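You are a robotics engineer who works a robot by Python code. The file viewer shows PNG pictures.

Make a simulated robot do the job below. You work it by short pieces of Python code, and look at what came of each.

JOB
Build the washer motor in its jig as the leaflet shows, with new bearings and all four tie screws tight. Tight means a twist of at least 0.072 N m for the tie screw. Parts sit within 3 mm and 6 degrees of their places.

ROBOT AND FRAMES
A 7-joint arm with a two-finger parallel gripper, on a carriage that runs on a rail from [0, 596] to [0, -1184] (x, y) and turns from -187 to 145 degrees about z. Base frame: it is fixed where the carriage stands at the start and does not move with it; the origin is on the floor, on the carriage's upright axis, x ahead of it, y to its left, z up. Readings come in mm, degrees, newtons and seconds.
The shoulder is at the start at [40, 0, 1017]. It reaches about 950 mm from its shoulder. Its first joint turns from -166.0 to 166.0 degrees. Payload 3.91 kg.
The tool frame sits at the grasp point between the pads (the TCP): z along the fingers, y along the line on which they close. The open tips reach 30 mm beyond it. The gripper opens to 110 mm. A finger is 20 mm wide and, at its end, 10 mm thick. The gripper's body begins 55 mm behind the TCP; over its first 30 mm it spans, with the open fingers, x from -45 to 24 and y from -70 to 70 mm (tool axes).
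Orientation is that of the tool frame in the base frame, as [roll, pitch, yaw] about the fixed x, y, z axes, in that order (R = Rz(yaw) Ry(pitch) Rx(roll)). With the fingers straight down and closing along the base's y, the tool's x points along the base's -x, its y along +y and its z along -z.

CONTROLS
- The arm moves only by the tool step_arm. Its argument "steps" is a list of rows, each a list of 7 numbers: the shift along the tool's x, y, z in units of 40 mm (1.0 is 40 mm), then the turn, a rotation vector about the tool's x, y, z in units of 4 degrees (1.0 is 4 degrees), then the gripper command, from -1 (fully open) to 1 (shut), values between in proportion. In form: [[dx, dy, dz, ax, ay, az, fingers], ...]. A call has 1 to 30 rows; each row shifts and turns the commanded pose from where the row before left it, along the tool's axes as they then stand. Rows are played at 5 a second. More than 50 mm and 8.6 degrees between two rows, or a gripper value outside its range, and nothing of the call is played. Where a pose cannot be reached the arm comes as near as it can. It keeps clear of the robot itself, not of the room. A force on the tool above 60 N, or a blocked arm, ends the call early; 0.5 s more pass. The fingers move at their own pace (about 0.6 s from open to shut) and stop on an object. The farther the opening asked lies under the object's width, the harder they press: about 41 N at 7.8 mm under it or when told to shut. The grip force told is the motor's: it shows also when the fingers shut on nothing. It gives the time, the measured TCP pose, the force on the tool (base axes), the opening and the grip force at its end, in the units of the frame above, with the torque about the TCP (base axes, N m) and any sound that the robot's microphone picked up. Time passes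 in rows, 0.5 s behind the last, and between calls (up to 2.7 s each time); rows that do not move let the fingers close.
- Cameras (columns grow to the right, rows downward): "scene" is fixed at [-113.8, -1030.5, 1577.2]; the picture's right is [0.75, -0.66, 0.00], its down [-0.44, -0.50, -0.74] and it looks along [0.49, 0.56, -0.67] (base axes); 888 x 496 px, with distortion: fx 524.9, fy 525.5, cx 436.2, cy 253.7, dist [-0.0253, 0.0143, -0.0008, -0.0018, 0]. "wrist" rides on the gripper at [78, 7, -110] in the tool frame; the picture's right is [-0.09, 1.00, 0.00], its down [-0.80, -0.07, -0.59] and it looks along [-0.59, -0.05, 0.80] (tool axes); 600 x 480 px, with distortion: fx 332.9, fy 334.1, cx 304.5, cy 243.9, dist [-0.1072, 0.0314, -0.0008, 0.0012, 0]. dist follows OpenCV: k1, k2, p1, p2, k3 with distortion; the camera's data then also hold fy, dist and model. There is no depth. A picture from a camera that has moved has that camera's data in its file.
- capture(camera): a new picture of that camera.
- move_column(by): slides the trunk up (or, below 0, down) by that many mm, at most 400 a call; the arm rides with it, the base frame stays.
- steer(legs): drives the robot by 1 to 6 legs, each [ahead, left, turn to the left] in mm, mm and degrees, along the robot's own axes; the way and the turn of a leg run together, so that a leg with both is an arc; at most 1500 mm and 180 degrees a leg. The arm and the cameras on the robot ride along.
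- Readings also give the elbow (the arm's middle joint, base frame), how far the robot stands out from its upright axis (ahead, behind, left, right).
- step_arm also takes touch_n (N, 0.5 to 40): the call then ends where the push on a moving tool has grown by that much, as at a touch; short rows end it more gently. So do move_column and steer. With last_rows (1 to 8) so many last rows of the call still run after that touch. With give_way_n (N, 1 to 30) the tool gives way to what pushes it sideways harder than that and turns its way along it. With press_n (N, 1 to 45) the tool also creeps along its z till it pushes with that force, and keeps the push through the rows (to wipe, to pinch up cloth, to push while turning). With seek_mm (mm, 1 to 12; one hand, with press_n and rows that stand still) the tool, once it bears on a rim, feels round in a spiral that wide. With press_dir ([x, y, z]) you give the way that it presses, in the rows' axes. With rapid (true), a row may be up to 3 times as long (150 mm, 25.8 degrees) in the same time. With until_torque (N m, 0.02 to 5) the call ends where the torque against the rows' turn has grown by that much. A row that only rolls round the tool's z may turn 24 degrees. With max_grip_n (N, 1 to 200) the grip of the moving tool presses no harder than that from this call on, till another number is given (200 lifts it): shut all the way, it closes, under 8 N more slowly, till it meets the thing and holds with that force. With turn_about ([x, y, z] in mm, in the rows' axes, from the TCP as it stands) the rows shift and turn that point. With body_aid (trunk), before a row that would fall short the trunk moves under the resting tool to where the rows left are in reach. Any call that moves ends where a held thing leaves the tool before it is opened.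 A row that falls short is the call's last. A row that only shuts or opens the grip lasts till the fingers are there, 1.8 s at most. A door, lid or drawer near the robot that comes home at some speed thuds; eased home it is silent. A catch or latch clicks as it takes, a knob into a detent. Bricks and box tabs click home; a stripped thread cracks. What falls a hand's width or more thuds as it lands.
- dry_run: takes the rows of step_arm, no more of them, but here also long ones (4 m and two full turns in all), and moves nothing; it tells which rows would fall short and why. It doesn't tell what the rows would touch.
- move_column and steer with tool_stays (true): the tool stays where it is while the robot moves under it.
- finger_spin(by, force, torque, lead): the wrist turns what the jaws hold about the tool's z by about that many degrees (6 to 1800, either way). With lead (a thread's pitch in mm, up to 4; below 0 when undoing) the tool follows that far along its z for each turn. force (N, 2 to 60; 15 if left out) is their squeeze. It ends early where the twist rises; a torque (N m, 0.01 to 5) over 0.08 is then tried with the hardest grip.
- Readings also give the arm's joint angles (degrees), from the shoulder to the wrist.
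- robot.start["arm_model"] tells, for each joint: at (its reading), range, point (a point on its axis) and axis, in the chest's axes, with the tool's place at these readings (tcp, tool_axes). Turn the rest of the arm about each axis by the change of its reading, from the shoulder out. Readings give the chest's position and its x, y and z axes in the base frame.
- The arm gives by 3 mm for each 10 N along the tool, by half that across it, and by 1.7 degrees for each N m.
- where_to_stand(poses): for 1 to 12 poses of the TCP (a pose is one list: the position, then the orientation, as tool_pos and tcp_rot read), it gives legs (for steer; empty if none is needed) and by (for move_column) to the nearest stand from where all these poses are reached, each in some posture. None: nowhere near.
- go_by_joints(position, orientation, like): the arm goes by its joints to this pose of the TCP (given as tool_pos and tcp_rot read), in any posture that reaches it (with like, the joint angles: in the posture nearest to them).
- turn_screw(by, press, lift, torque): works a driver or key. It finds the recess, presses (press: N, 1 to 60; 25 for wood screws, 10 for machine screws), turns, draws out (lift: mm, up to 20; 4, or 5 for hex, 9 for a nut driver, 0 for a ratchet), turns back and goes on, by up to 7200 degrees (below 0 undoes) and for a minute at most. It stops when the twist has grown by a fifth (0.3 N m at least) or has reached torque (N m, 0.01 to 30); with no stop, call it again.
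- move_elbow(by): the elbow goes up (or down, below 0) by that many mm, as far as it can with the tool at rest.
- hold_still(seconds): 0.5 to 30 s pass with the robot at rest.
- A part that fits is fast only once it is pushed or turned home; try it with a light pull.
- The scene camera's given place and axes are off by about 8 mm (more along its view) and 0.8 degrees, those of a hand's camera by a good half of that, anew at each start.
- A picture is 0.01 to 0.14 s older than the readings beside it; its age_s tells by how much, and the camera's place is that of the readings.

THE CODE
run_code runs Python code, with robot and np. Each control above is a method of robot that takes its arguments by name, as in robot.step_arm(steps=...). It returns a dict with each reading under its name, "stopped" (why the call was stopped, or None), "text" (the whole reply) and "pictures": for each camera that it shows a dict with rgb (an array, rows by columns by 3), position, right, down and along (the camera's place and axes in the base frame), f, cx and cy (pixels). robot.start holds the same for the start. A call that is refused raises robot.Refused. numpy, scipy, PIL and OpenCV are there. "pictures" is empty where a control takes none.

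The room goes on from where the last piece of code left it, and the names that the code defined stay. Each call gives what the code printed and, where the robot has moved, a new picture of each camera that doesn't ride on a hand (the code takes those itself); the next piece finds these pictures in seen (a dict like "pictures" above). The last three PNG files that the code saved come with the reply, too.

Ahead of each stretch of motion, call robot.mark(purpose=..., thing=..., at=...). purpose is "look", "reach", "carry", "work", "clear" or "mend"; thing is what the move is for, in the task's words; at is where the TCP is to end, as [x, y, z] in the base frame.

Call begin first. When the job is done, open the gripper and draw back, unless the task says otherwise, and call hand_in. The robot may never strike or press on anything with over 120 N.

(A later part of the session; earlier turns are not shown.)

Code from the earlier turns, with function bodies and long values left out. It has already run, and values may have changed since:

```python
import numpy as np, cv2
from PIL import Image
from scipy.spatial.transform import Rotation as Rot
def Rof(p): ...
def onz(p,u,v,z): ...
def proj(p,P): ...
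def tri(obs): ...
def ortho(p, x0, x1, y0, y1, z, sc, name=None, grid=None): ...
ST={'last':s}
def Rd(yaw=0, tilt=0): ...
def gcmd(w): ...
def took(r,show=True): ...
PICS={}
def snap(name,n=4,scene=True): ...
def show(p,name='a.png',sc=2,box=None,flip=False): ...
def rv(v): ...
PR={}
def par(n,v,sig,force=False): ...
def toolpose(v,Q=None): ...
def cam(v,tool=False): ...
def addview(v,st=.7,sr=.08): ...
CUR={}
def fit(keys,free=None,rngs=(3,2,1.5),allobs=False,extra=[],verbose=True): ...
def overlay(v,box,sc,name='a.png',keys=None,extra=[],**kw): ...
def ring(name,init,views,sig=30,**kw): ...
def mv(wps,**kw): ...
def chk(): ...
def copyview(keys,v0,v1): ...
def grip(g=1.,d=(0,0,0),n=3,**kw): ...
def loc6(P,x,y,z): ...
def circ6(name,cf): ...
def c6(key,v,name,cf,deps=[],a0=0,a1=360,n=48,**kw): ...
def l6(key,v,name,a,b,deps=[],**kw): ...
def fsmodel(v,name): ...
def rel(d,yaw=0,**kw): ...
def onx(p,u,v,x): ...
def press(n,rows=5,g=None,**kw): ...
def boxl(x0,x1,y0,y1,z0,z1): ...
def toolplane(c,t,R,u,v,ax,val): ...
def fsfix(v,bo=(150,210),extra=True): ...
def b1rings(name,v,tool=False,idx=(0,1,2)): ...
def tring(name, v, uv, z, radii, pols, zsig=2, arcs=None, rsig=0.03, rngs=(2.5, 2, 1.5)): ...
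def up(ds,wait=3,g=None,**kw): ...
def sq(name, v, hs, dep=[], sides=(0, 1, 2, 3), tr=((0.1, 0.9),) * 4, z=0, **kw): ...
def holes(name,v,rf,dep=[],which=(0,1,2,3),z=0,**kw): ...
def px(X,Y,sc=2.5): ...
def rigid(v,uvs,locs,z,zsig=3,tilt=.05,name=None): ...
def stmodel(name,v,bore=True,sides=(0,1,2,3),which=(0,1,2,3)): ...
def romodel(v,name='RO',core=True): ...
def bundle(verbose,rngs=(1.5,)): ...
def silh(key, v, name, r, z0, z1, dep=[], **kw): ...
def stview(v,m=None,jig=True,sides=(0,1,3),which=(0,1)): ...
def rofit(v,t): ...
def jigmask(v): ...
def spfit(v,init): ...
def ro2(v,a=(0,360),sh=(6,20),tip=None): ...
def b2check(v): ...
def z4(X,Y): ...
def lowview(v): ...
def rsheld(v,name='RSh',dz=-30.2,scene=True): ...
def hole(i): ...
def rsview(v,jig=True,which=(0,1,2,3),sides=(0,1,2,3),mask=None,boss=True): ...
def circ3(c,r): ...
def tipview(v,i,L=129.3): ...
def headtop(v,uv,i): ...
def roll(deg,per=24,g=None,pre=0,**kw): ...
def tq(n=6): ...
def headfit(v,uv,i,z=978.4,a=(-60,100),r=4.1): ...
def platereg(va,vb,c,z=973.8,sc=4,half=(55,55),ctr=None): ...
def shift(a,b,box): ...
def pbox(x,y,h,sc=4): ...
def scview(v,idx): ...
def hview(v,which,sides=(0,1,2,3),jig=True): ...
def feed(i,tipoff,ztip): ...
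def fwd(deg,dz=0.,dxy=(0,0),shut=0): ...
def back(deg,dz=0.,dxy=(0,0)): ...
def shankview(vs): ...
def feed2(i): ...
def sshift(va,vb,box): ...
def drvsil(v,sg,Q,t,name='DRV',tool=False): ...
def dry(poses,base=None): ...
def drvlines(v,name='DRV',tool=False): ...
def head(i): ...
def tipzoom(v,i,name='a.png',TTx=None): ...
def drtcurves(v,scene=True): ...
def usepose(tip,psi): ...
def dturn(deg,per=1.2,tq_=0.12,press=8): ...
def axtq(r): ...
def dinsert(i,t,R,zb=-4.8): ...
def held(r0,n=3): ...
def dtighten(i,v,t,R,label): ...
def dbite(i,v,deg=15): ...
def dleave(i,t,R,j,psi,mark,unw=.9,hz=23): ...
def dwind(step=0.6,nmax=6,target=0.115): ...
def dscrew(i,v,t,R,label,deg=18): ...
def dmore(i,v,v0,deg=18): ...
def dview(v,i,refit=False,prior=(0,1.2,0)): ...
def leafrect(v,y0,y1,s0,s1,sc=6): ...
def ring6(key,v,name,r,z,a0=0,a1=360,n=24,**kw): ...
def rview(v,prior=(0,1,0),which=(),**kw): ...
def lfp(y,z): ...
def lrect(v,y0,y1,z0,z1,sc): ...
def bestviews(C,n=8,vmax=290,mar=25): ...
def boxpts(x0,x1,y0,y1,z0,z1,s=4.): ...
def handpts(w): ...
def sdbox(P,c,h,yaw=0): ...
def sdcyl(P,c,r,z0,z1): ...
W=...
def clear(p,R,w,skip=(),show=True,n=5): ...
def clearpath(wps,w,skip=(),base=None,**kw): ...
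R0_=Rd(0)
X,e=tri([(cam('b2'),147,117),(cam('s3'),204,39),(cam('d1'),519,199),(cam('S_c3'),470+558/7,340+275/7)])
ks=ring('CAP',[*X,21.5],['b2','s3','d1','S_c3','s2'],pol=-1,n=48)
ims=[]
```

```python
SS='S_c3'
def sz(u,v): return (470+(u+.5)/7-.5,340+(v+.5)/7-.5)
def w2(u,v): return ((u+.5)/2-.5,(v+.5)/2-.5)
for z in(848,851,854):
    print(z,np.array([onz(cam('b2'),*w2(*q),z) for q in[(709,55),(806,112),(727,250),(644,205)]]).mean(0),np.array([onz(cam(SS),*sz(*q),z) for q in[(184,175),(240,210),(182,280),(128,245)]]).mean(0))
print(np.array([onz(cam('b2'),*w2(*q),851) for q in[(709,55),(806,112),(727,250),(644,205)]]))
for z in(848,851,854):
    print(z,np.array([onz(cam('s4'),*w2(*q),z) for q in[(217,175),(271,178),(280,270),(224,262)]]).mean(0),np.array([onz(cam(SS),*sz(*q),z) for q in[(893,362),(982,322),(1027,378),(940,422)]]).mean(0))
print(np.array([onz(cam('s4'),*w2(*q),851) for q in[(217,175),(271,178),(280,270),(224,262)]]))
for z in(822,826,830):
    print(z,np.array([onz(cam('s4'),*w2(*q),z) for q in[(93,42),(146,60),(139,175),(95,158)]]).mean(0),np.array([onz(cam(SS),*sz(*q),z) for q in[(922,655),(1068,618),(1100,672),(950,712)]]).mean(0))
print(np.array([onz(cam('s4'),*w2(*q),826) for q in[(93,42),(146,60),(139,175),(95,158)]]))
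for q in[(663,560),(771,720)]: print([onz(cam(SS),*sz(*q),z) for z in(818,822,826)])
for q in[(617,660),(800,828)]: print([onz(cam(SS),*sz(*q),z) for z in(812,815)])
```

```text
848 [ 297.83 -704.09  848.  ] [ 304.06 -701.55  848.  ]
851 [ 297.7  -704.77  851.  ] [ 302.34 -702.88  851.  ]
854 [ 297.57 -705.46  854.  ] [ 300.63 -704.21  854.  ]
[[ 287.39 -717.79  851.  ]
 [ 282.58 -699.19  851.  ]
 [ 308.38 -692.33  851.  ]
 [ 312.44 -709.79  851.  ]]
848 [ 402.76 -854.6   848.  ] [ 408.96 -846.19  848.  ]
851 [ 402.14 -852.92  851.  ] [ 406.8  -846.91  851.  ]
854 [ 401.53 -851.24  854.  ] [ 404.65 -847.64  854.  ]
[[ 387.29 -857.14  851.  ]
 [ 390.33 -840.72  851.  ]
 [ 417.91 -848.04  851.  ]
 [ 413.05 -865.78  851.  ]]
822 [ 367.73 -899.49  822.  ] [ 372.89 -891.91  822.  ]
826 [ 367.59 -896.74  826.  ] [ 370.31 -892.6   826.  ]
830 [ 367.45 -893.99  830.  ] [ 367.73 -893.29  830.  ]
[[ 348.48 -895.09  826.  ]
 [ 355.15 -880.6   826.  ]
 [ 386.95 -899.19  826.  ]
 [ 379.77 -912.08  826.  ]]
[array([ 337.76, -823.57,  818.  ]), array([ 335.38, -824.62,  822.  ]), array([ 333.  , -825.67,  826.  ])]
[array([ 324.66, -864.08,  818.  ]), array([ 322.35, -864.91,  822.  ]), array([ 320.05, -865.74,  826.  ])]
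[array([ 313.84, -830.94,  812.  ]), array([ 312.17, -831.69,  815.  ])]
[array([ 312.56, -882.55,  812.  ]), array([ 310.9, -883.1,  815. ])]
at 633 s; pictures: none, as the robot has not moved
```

```python
print('frame',np.array([onz(cam('s4'),*w2(*q),815) for q in[(263,60),(383,41),(398,115),(285,129)]]))
for z in (814,816): print(z,np.array([onz(cam(SS),*sz(*q),z) for q in[(672,466),(730,412),(866,523),(810,580)]]))
print('box1',np.array([onz(cam('s4'),*w2(*q),831) for q in[(336,246),(435,232),(453,322),(356,329)]]),np.array([onz(cam(SS),*sz(*q),831) for q in[(805,265),(885,190),(1003,280)]]))
print('box2',np.array([onz(cam('s4'),*w2(*q),831) for q in[(189,268),(310,340),(222,349)]]),np.array([onz(cam(SS),*sz(*q),831) for q in[(1080,340),(1208,432),(1130,510)]]))
print('peg',onz(cam('b2'),*w2(582,104),818),onz(cam(SS),*sz(275,352),818))
a=ortho(cam('S_c3'),260,470,-930,-660,815,4,None,grid=20)
Image.fromarray(a).save('a.png')
```

```text
frame [[ 360.18 -848.43  815.  ]
 [ 360.03 -807.93  815.  ]
 [ 381.72 -808.5   815.  ]
 [ 381.04 -848.22  815.  ]]
814 [[ 361.02 -808.48  814.  ]
 [ 382.82 -808.43  814.  ]
 [ 382.83 -847.63  814.  ]
 [ 361.28 -847.96  814.  ]]
816 [[ 359.78 -809.04  816.  ]
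 [ 381.52 -808.99  816.  ]
 [ 381.53 -848.09  816.  ]
 [ 360.04 -848.42  816.  ]]
box1 [[ 417.8  -835.84  831.  ]
 [ 417.12 -800.37  831.  ]
 [ 449.63 -801.29  831.  ]
 [ 448.41 -838.    831.  ]] [[ 417.67 -799.92  831.  ]
 [ 450.02 -799.55  831.  ]
 [ 449.78 -833.93  831.  ]]
box2 [[ 418.63 -892.18  831.  ]
 [ 450.71 -856.97  831.  ]
 [ 450.29 -893.1   831.  ]] [[ 449.33 -855.82  831.  ]
 [ 450.39 -889.78  831.  ]
 [ 419.43 -889.31  831.  ]]
peg [ 310.43 -727.85  818.  ] [ 311.89 -727.48  818.  ]
at 633 s; pictures: a.png
```

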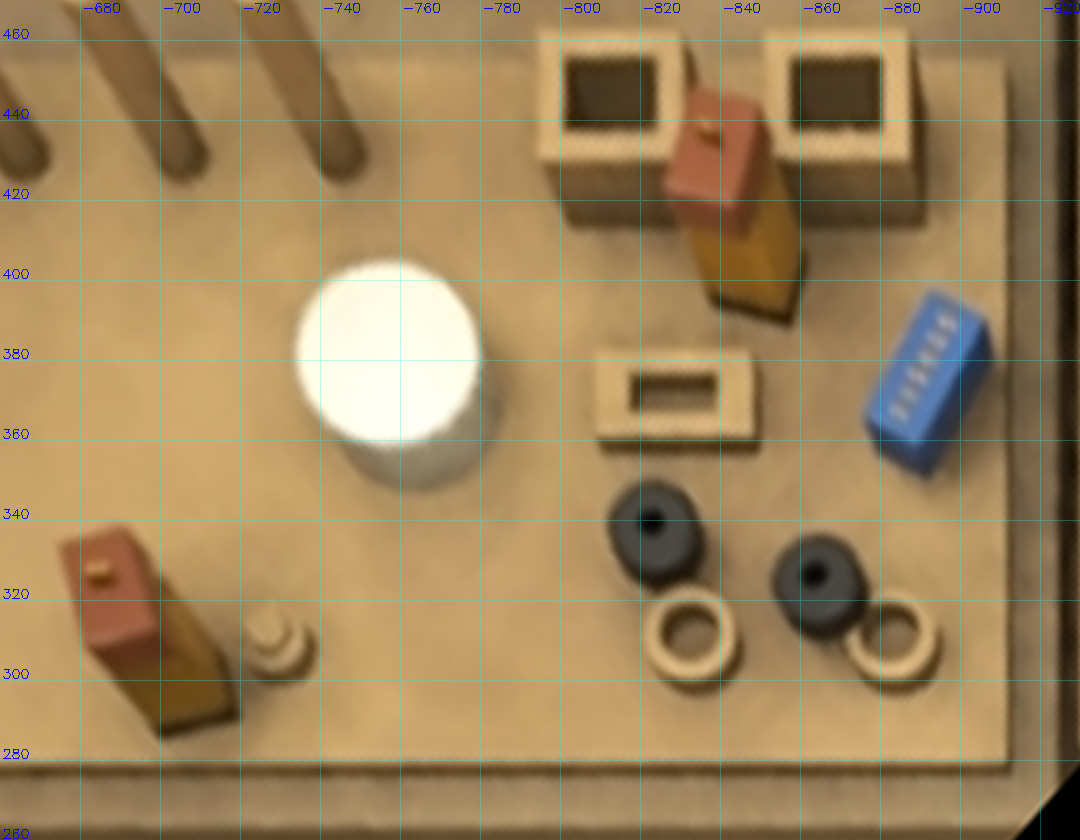

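```python
W.update({'board':lambda P:sdbox(P,(365,-752,804),(91,159,4)),
 'boxes':lambda P:np.minimum(sdbox(P,(433.8,-818,819.5),(16.5,18.5,11.7)),sdbox(P,(434.2,-873.5,819.5),(16.5,18.5,11.7))),
 'frame':lambda P:sdbox(P,(371,-828.3,811.5),(11.2,20.2,3.7)),
 'rings':lambda P:np.minimum(sdcyl(P,(312,-831.8),12,808,815),sdcyl(P,(311.5,-882.6),12,808,815)),
 'peg':lambda P:np.minimum(sdcyl(P,(310.8,-727.7),9.5,808,819),sdcyl(P,(310.3,-621.2),12,808,820)),
 'br1':lambda P:sdbox(P,(297.5,-706.2,836),(13.5,10.5,28),16),'br2':lambda P:sdbox(P,(400.8,-849,836),(13.5,10.5,28),-17),
 'plug':lambda P:sdbox(P,(367.6,-893.6,819),(18.5,8.5,11.2),-30),
 'g1':lambda P:sdcyl(P,(335,-824.8),11,808,823),'g2':lambda P:sdcyl(P,(322,-865),11,808,823),
 'cap':lambda P:sdcyl(P,(372.6,-761.8),22.4,808,828.4),
 'coil':lambda P:sdcyl(P,(420,-473.6),18.1,978,990.3)})
RK=Rd(60)
clear((372.6,-761.8,843),RK,58)
t,R=toolpose('c7')
wp=[(np.array([420.3,-473.6,1040.]),R0_),(np.array([400,-600,1040.]),Rd(25)),(np.array([372.6,-761.8,950.]),RK),(np.array([372.6,-761.8,872.]),RK)]
clearpath(wp,58,base=(t,R0_),rad=[15,60,50])
dry(wp+[(np.array([372.6,-761.8,843.]),RK)],base=(t,R0_))
```

```text
[(5.0, 'tip', 'board'), (6.6, 'tip', 'cap'), (13.4, 'fing', 'cap'), (13.4, 'tip', 'table'), (15.8, 'fing', 'boxes')]
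   coil (10.9, 'tip', [420.0, -474.0, 1021.0])
   cap (15.1, 'tip', [373.0, -762.0, 872.0])
   top (15.8, 'tip', [420.0, -474.0, 1021.0])
   motor (16.7, 'tip', [420.0, -474.0, 1021.0])
   boxes (21.5, 'tip', [373.0, -762.0, 872.0])
   heads (29.9, 'tip', [420.0, -474.0, 1021.0])
every row is in reach
at 633 s; pictures: scene
```

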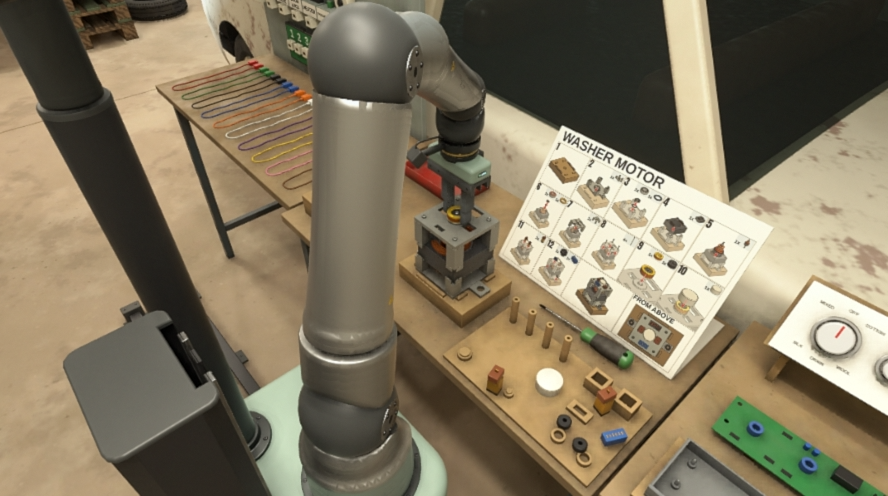

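```python
robot.mark(purpose='clear',thing='tacho coil',at=[420,-474,1040])
g=gcmd(58)
rows=[[0,0,-3.0/40,0,0,0,1.],[0,0,-2.5/40,0,0,0,1.],[0,0,0,0,0,0,g],[0,0,0,0,0,0,g]]
r=took(robot.step_arm(steps=rows));ST['g']=g
snap('c8',scene=False)
t,R=rview('c8',prior=(0,1.3,0));ST['cmd']=(t,R0_);print(t)
robot.mark(purpose='reach',thing='tacho cap',at=[372.6,-761.8,843])
r=mv(wp,rad=[15,60,50],v=42)
snap('k1');chk()
show(PICS['k1'],'a.png',2)
overlay('c8',(255,140,355,250),7,'b.png',keys=[],extra=[circ3([420,-473.1,988.3],4.0),circ3([420.6,-473.05,978],19),circ3([420,-473.6,990.2],18.1)]);
```

```text
t 633.9 pos [421.3, -474.8, 1007.9] rot [179.8, 0.3, 179.5] F [-1.0, -0.4, -0.7] T [0.02, -0.03, -0.01] w 57.6 gf 0.0 stop None
   > mean force: [0.37, 0.13, 0.04]
   > joints allow a turn about the tool's z of: [150.0, -210.0]
   > stops so far: 2
v_c8 [ 0.97  1.82  0.55 -0.    0.01  0.09] +- [0.09 0.1  0.14 0.08 0.07 0.07]
[ 420.82 -473.15 1007.26]
t 637.2 pos [370.1, -764.3, 872.4] rot [180.0, 0.0, -120.3] F [0.1, 0.6, 0.6] T [0.0, 0.0, -0.03] w 57.6 gf 0.0 stop None
   > joints allow a turn about the tool's z of: [310.0, -160.0]
   > stops so far: 2
  cmd [ 372.6 -761.8  872. ] pic-cmd [-1.99 -1.87 -0.67] rot [ 0.1   0.11 -0.24] read-cmd [-2.5 -2.5  0.4]
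at 637 s; pictures: scene, a.png, b.png
```

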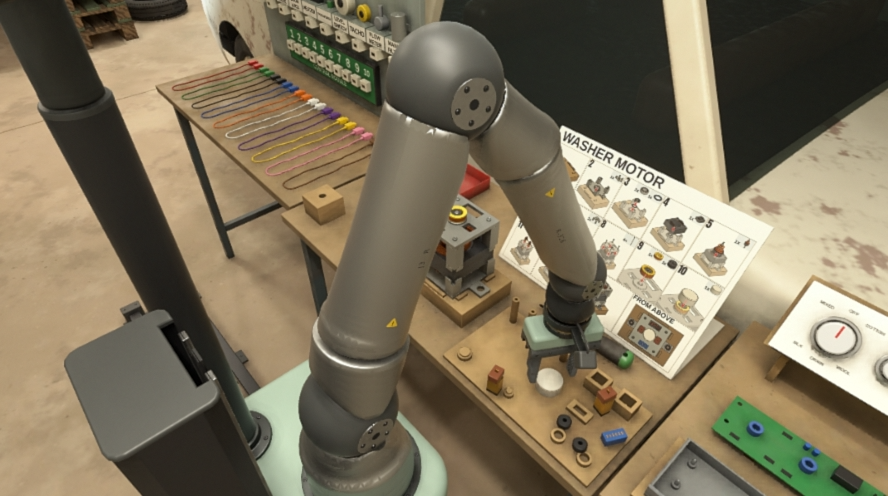

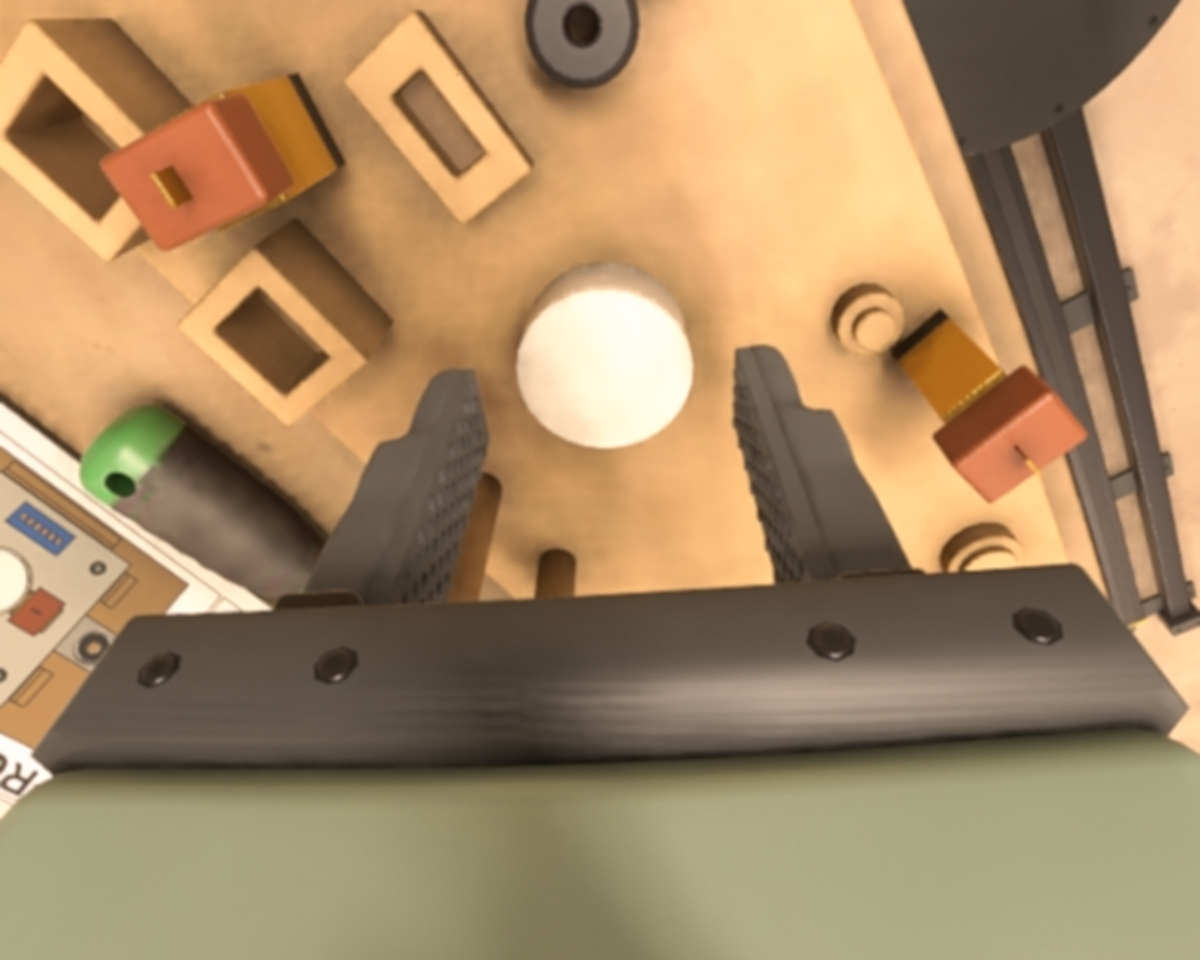

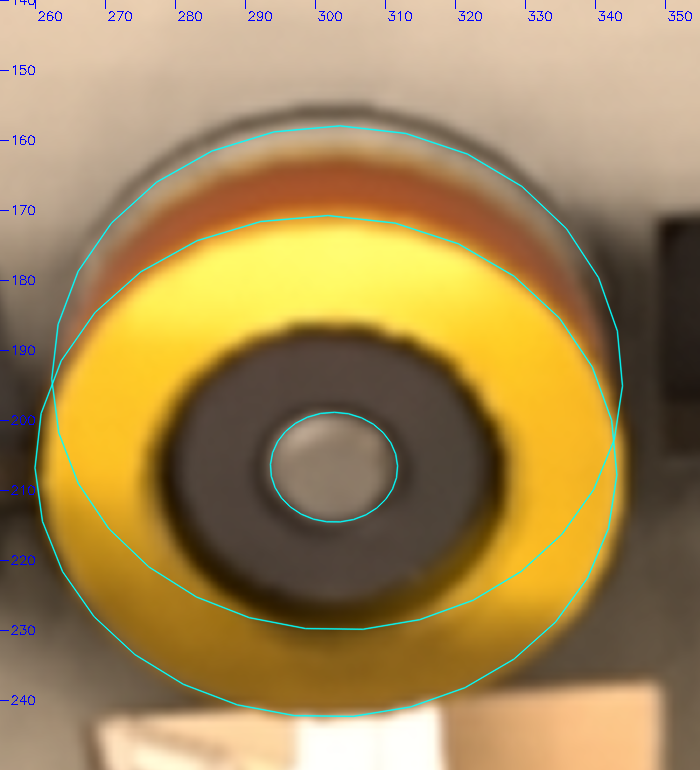

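```python
addview('k1')
ks=copyview([('CAP','b2')],'b2','k1')
for k in ks: CUR[k]['pol']=-1
fit(ks,free=['v_k1'],rngs=(6,3,2))
print(toolpose('k1')[0])
c=PR['CAP']
overlay('k1',(245,115,360,240),8,'a.png',extra=[circ3([c[0],c[1],808],22.3)]);
```

```text
v_k1 [ 0.28  0.53  0.87  0.01 -0.01  0.  ] +- [0.2  0.23 0.48 0.08 0.08 0.08]
[ 370.89 -763.14  872.19]
at 637 s; pictures: a.png
```

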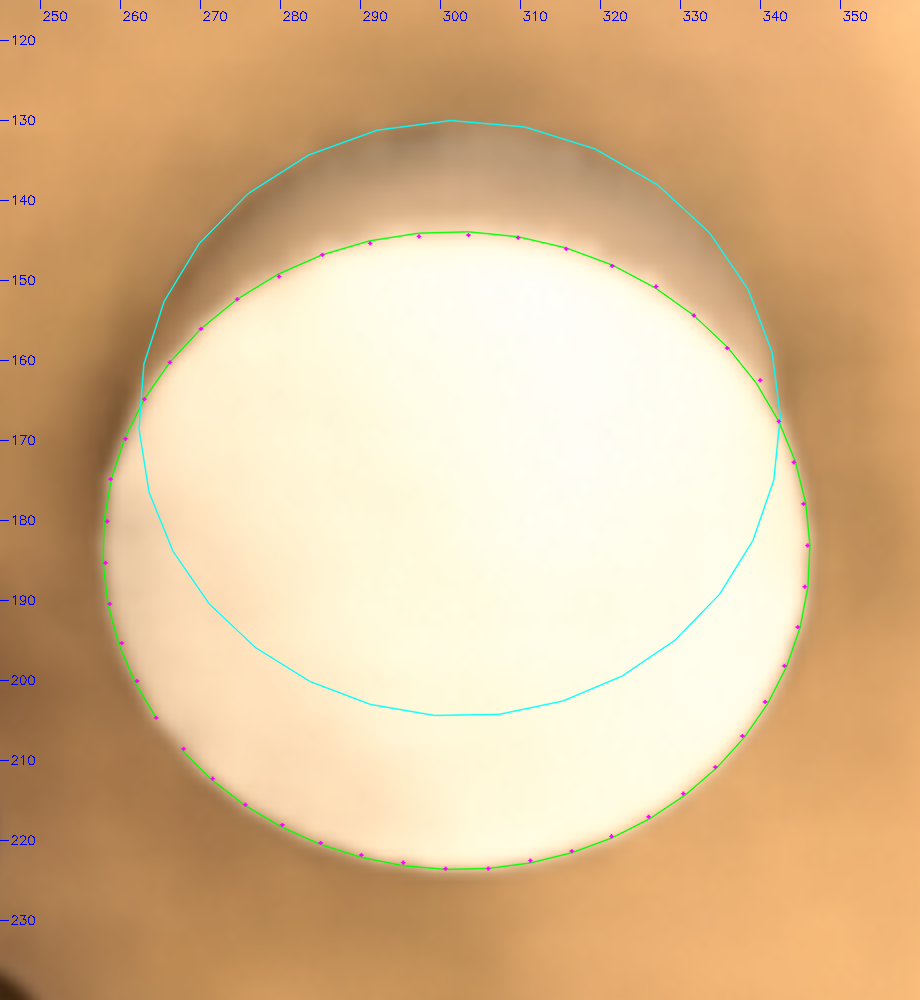

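```python
ST['cmd']=(toolpose('k1')[0],RK)
r=mv([(np.array([372.6,-761.8,843.]),RK)],v=15)
snap('k2a',scene=False)
r=grip(1.0,n=3)
snap('k2',scene=False);chk()
show(PICS['k2'],'a.png',2)
```

```text
t 638.2 pos [371.8, -763.1, 843.7] rot [180.0, 0.0, -120.3] F [0.4, 0.4, 0.0] T [0.03, 0.0, 0.02] w 57.6 gf 0.2 stop None
   > joints allow a turn about the tool's z of: [310.0, -160.0]
   > stops so far: 2
t 639.2 pos [371.7, -763.1, 843.8] rot [180.0, 0.0, -120.3] F [-0.5, 0.1, -0.3] T [-0.01, -0.01, -0.02] w 43.6 gf 40.9 stop None
   > mean force: [-0.21, 0.07, 0.2]
   > joints allow a turn about the tool's z of: [310.0, -160.0]
   > stops so far: 2
  cmd [ 372.6 -761.8  843. ] pic-cmd [-0.69 -0.39 -0.48] rot [ 0.23  0.04 -0.2 ] read-cmd [-0.9 -1.3  0.8]
at 639 s; pictures: scene, a.png
```

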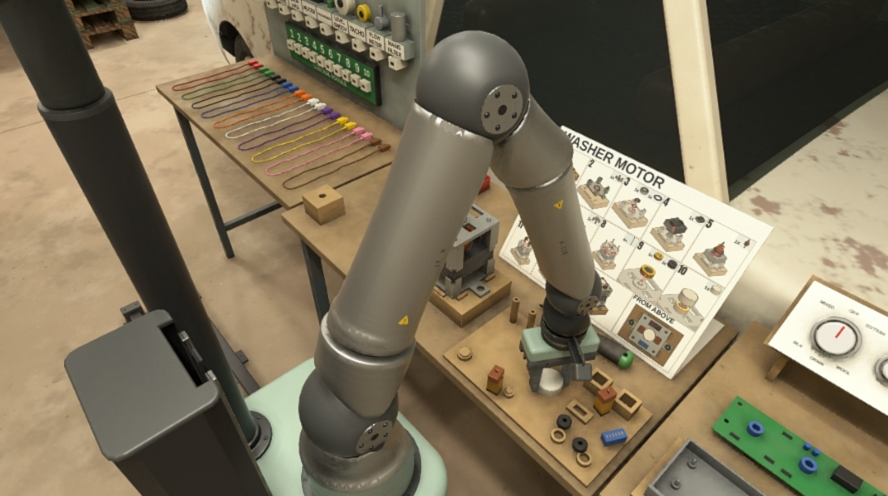

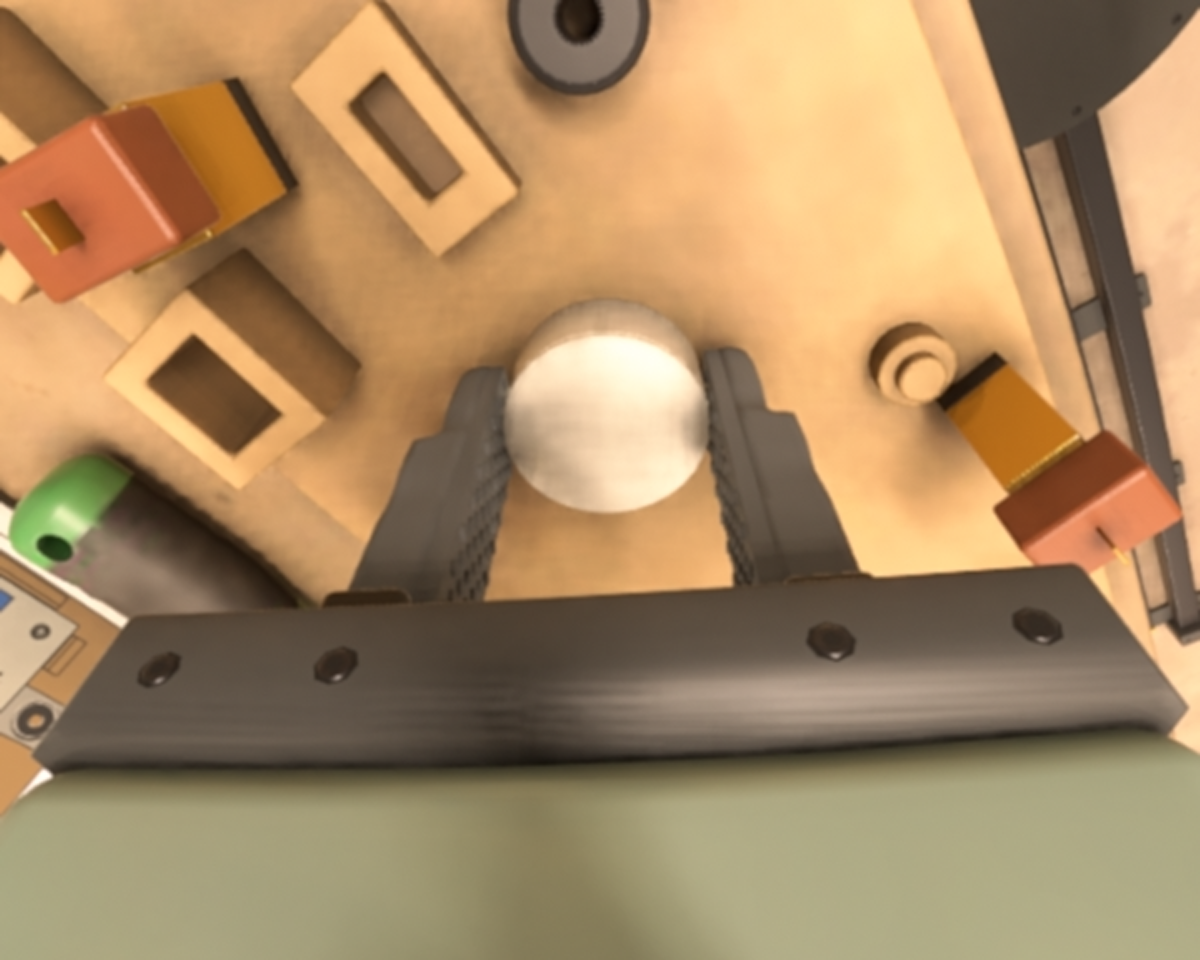

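```python
R90=Rd(90)
wp=[(np.array([372.6,-761.8,930.]),RK),(np.array([405,-590,1046.]),Rd(85)),(np.array([420.5,-473.2,1046.]),R90),(np.array([420.5,-473.2,1031.]),R90)]
clearpath(wp,45,rad=[50,50,12],skip=('cap',))
robot.mark(purpose='carry',thing='tacho cap',at=[420.5,-473.1,1009])
r=mv(wp,rad=[50,50,12],v=38)
snap('k3');chk()
show(PICS['k3'],'a.png',2)
```

```text
coil (11.4, 'tip', [420.0, -473.0, 1031.0])
   board (15.6, 'tip', [373.0, -762.0, 854.0])
   top (17.2, 'tip', [420.0, -473.0, 1031.0])
   table (24.0, 'tip', [373.0, -762.0, 854.0])
   boxes (25.1, 'tip', [373.0, -762.0, 854.0])
   frame (26.7, 'tip', [373.0, -762.0, 854.0])
t 642.4 pos [422.3, -474.8, 1032.0] rot [179.9, 0.1, -90.2] F [-0.5, 0.7, -0.8] T [-0.01, -0.01, 0.01] w 43.6 gf 40.8 stop None
   > joints allow a turn about the tool's z of: [240.0, -120.0]
   > stops so far: 2
  cmd [ 420.5 -473.2 1031. ] pic-cmd [ 1.98 -0.09  0.27] rot [ 0.06  0.11 -0.07] read-cmd [ 1.8 -1.6  1. ]
at 642 s; pictures: scene, a.png
```

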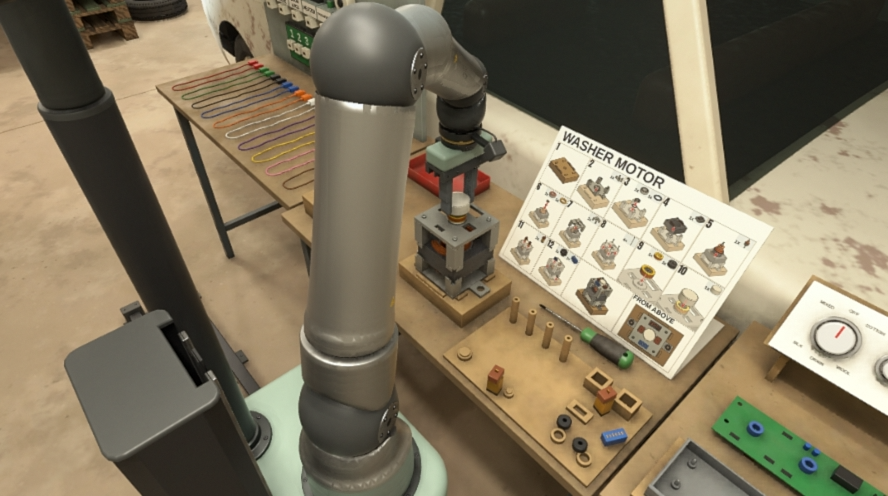

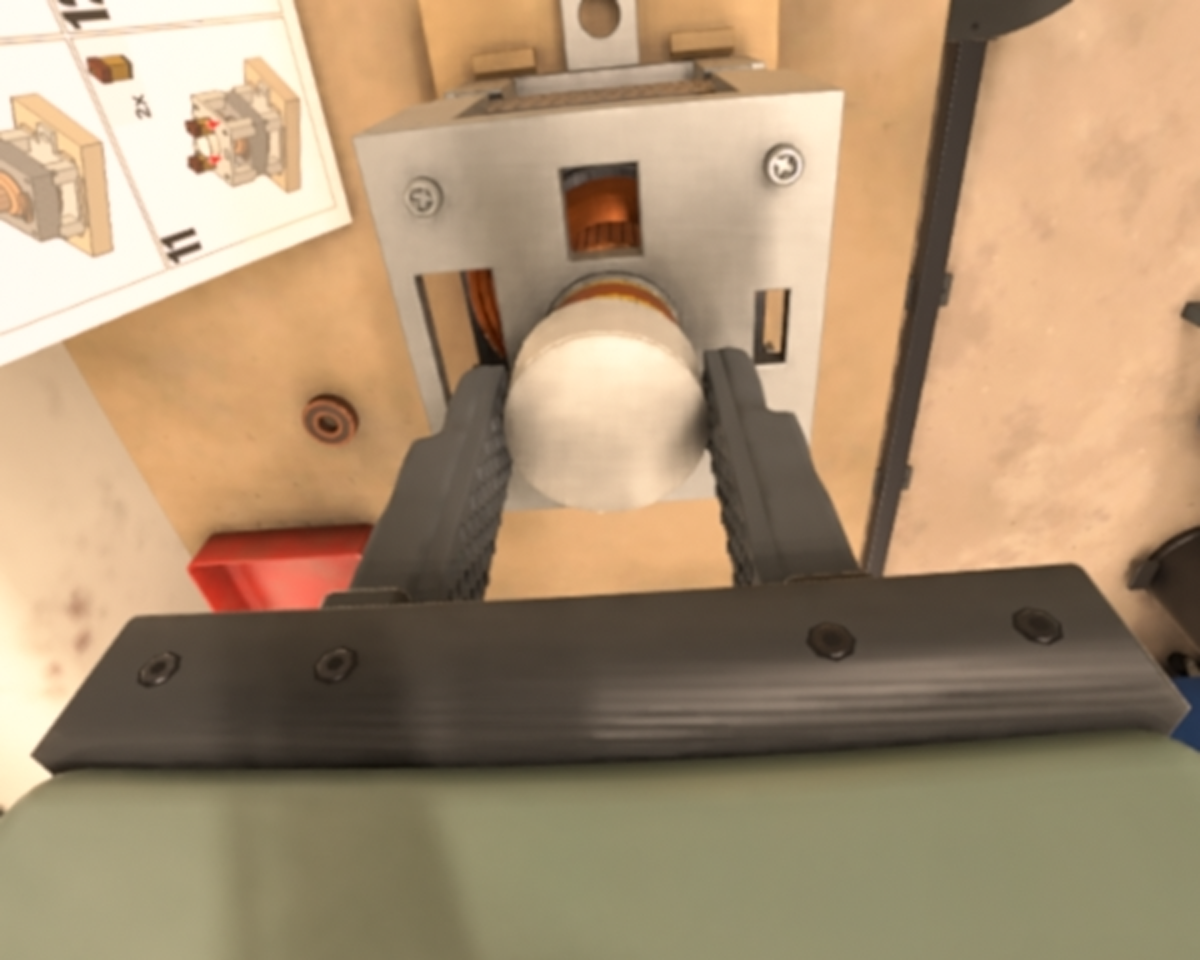

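```python
t,R=rview('k3',prior=(0,1,0))
print('tool',t,np.degrees(Rot.from_matrix(R@R90.T).as_rotvec()))
addview('k2');addview('k2a')
par('KD',[22.3,20.0],[.2,.4],force=True)
allk=[]
for v in('k2','k3'):
    par('KT'+v,[0.,0,15,0,0,0],np.array([3,.3,.6,.5,1,.01]),force=True)
    ks=ring6('KTo',v,'KT'+v,lambda Q:Q['KD'][0],0.7,a0=100,a1=260,n=28,tool=True,mask='none',dep=['KD'])+ring6('KTb',v,'KT'+v,lambda Q:Q['KD'][0],lambda Q:Q['KD'][1],a0=-55,a1=55,n=24,tool=True,mask='none',dep=['KD'])
    allk+=ks
fit(allk,free=['KTk2','KTk3','KD'],rngs=(4,2,1.5))
print('cap bottom',t+R@loc6(PR['KTk3'],0,0,PR['KD'][1]))
a=overlay('k2',(245,130,365,265),6,None);b=overlay('k3',(245,130,365,265),6,None,extra=[circ3([420.6,-473.05,973.8],19),circ3([420.2,-473.4,978.3],18.1)])
Image.fromarray(np.hstack([a,b])).save('a.png')
overlay('k3',(160,20,440,280),4,'b.png');
```

```text
v_k3 [-0.21  1.2   0.06 -0.03  0.    0.06] +- [0.13 0.11 0.17 0.07 0.08 0.07]
tool [ 422.27 -472.08 1031.33] [ 0.03  0.11 -0.02]
KTk2 [-0.82 -0.13 14.46  0.08 -0.47  0.  ] +- [0.36 0.14 0.44 0.47 0.91 0.01]
KTk3 [-1.12 -0.08 14.9   0.08 -0.16  0.  ] +- [0.36 0.14 0.45 0.46 0.91 0.01]
KD [22.56 20.27] +- [0.1  0.37]
cap bottom [ 422.31 -470.89  996.16]
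at 642 s; pictures: a.png, b.png
```

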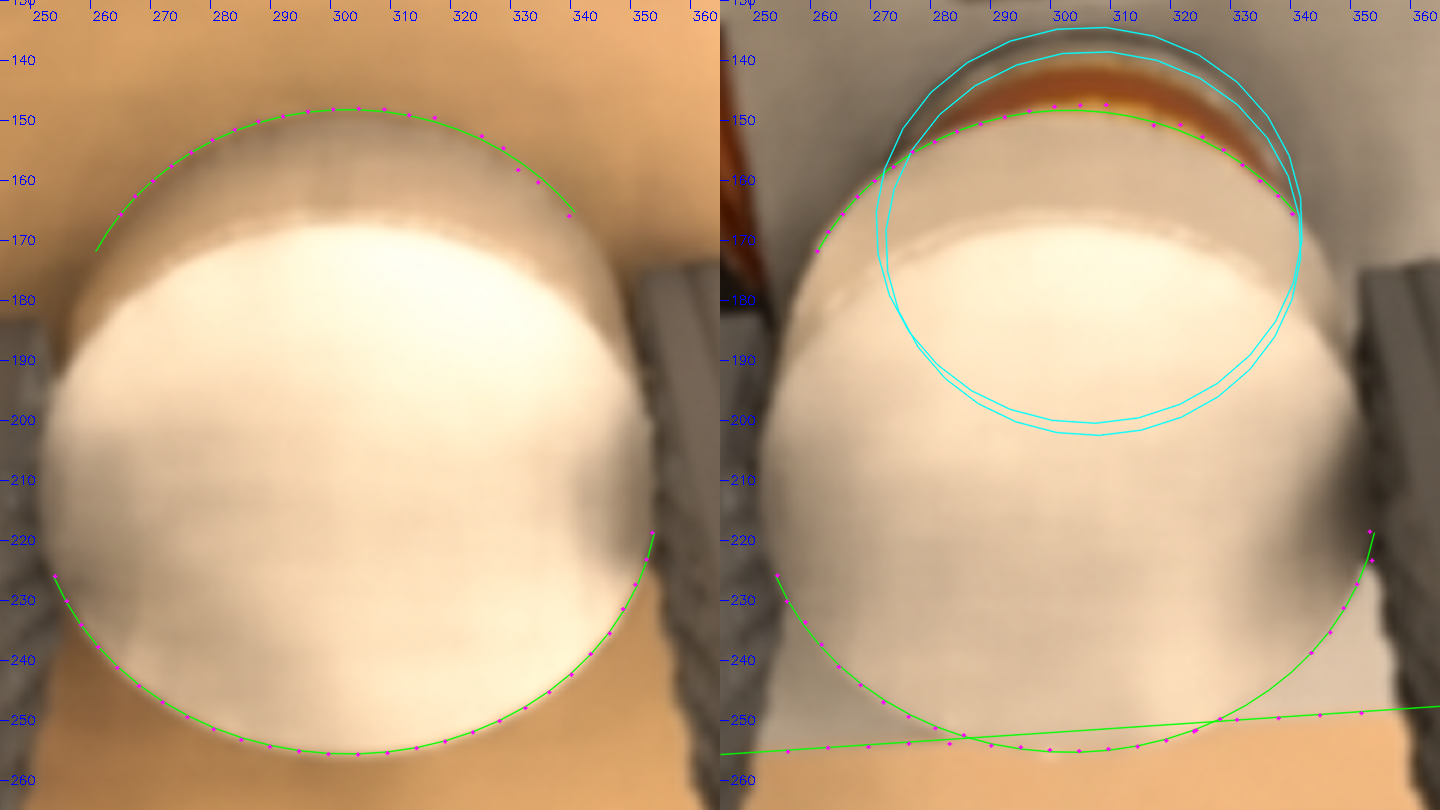

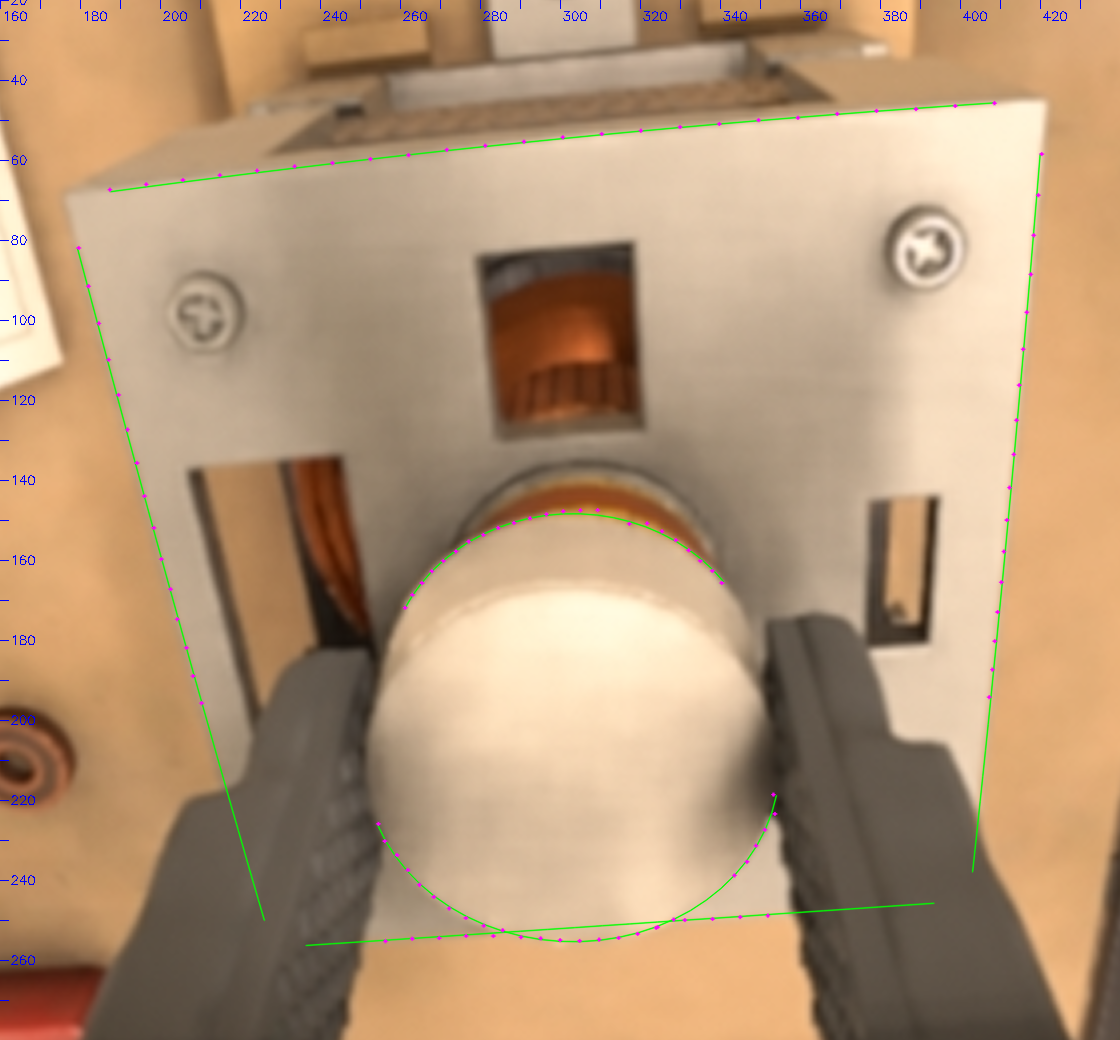

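```python
t,R=toolpose('k3');ST['cmd']=(t,R90)
r=mv([(t+[-1.8,-2.0,-4.2],R90)],v=5)
snap('k4',scene=False)
t,R=rview('k4',prior=(0,1.2,0));print(t,'cap bottom',t+R@loc6(PR['KTk3'],0,0,PR['KD'][1]))
overlay('k4',(245,125,365,265),7,'b.png',keys=[],extra=[circ3([420.6,-473.05,973.8],19),circ3([420.2,-473.4,978.3],18.1)]);
```

```text
t 643.1 pos [420.9, -476.7, 1026.9] rot [179.9, 0.1, -90.2] F [0.4, 0.8, -0.8] T [-0.01, -0.02, -0.01] w 43.6 gf 41.3 stop None
   > joints allow a turn about the tool's z of: [240.0, -120.0]
   > stops so far: 2
v_k4 [ 0.53  0.75 -0.3  -0.04 -0.02  0.06] +- [0.12 0.11 0.16 0.07 0.08 0.07]
[ 420.22 -474.22 1026.68] cap bottom [ 420.25 -473.04  991.51]
at 643 s; pictures: scene, b.png
```

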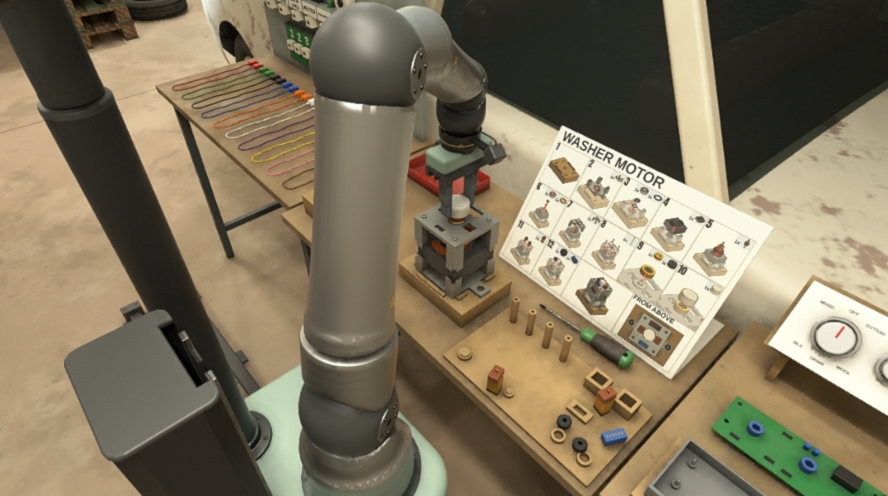

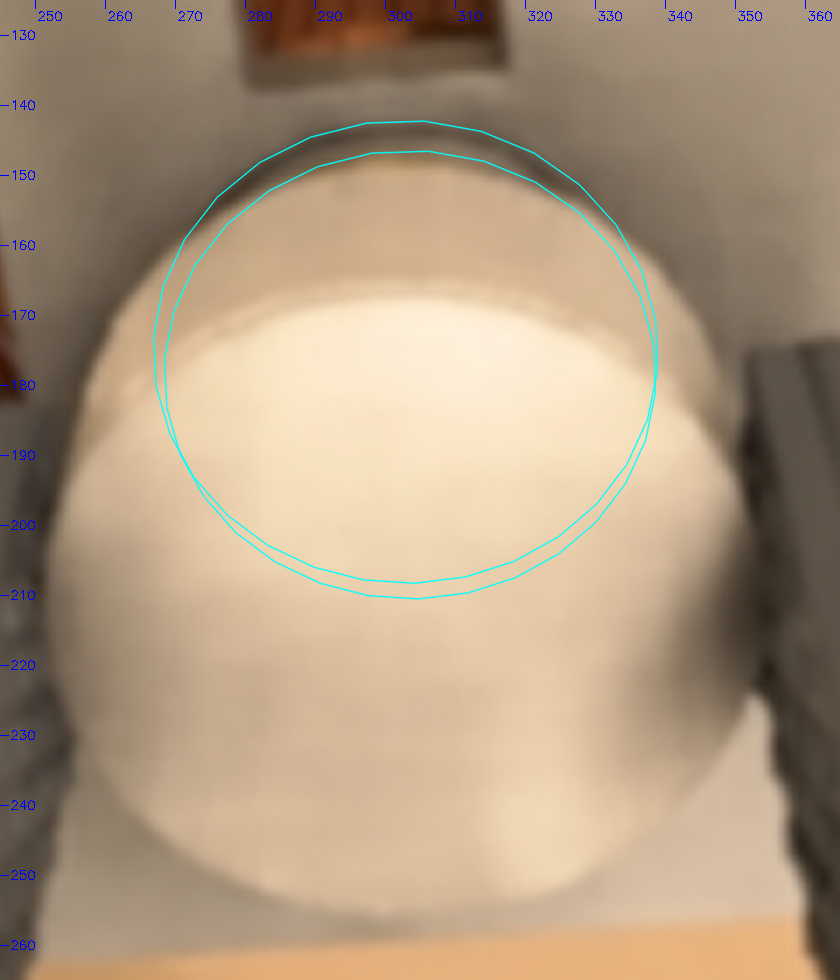

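```python
t,R=toolpose('k4');ST['cmd']=(t,R90)
p,R=ST['cmd']
ds=[(0.1,0,-1.5)]*3+[(0,0,-1.5)]*7+[(0,0,-1.0)]*7
rows=[[*map(float,R.T@np.array(d)/40),0,0,0,1.0] for d in ds]
r=took(robot.step_arm(steps=rows,touch_n=5))
print([x for x in r['text'].split('\n') if 'heard' in x])
snap('k5',scene=False)
t,R=rview('k5',prior=(0,1.2,0));print(t,'cap bottom',t+R@loc6(PR['KTk3'],0,0,PR['KD'][1]))
overlay('k5',(245,125,365,265),7,'b.png',keys=[],extra=[circ3([420.6,-473.05,973.8],22.5)]);
```

```text
t 646.8 pos [420.3, -476.5, 1009.8] rot [179.9, 0.0, -90.2] F [0.0, -0.3, -1.7] T [0.0, 0.0, -0.06] w 43.6 gf 40.9 stop stopped in row 16: the force on the tool changed by as much as was asked; the commanded pose now lies on the row's line, as far along as the tool got
   > joints allow a turn about the tool's z of: [240.0, -120.0]
   > heard: snap
   > stops so far: 2
   > stopped in row 16: the force on the tool changed by as much as was asked; the commanded pose now lies on the row's line, as far along as the tool got
['heard: snap']
v_k5 [ 0.94  0.86  0.34  0.03 -0.02  0.09] +- [0.1  0.08 0.13 0.07 0.08 0.07]
[ 420.45 -473.56 1008.33] cap bottom [ 420.49 -472.37  973.16]
at 647 s; pictures: scene, b.png
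```

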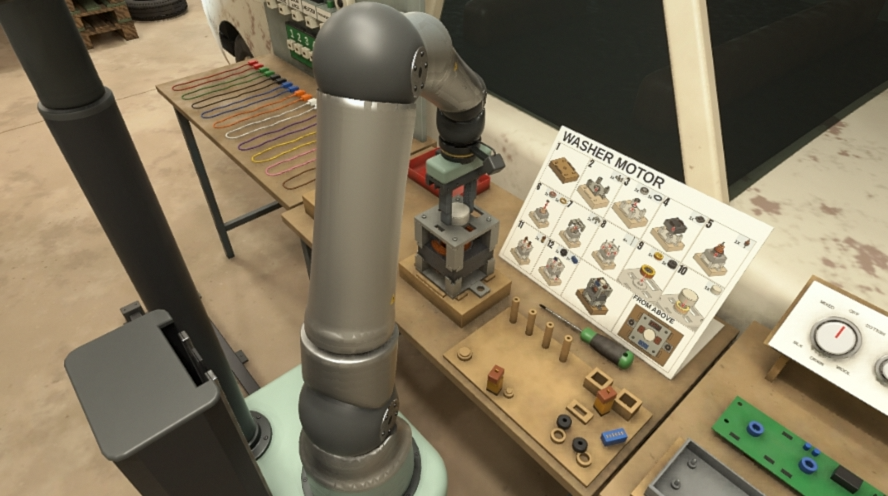

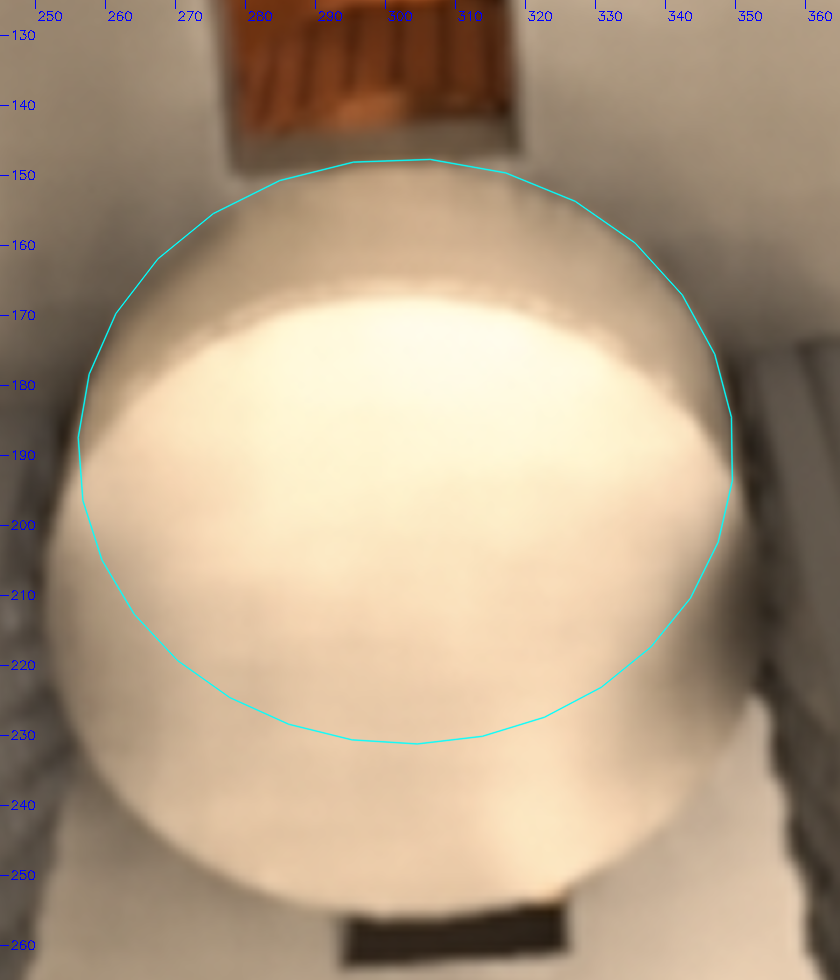

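```python
robot.mark(purpose='work',thing='tacho cap',at=[420.5,-473.5,1008.3])
r=press(10,rows=5);F=r['wrist_force'][2]
r=up([F*0.3],wait=3,max_grip_n=2)
r=up([0.8,0.8],wait=3)
snap('k6',scene=False)
t,R=rview('k6',prior=(0,1.2,0));print(t)
overlay('k6',(245,125,365,265),7,'b.png',keys=[],extra=[circ3([420.6,-473.05,973.8],22.5),circ3([420.6,-473.05,993.3],22.5)]);
```

```text
t 647.9 pos [420.3, -476.5, 1009.8] rot [-180.0, 0.1, -90.2] F [1.2, 2.5, 7.8] T [-0.02, 0.1, -0.03] w 43.6 gf 41.2 stop None
   > mean force: [1.18, 1.31, 8.68]
   > joints allow a turn about the tool's z of: [240.0, -120.0]
   > stops so far: 2
t 648.8 pos [420.3, -476.5, 1009.6] rot [-179.8, 0.1, -90.1] F [1.6, 0.4, 5.0] T [0.05, -0.05, -0.03] w 44.4 gf 4.4 stop None
   > mean force: [1.11, 1.41, 4.41]
   > joints allow a turn about the tool's z of: [240.0, -120.0]
   > stops so far: 2
t 649.9 pos [420.3, -476.6, 1009.6] rot [-179.9, 0.0, -90.1] F [2.1, 2.4, 0.1] T [0.04, -0.11, 0.02] w 44.4 gf 4.2 stop None
   > mean force: [1.6, 2.37, -0.14]
   > joints allow a turn about the tool's z of: [240.0, -120.0]
   > stops so far: 2
v_k6 [-0.42  1.08  0.45  0.04 -0.01  0.1 ] +- [0.1  0.09 0.13 0.07 0.08 0.07]
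[ 420.4  -473.64 1008.09]
at 650 s; pictures: scene, b.png
```

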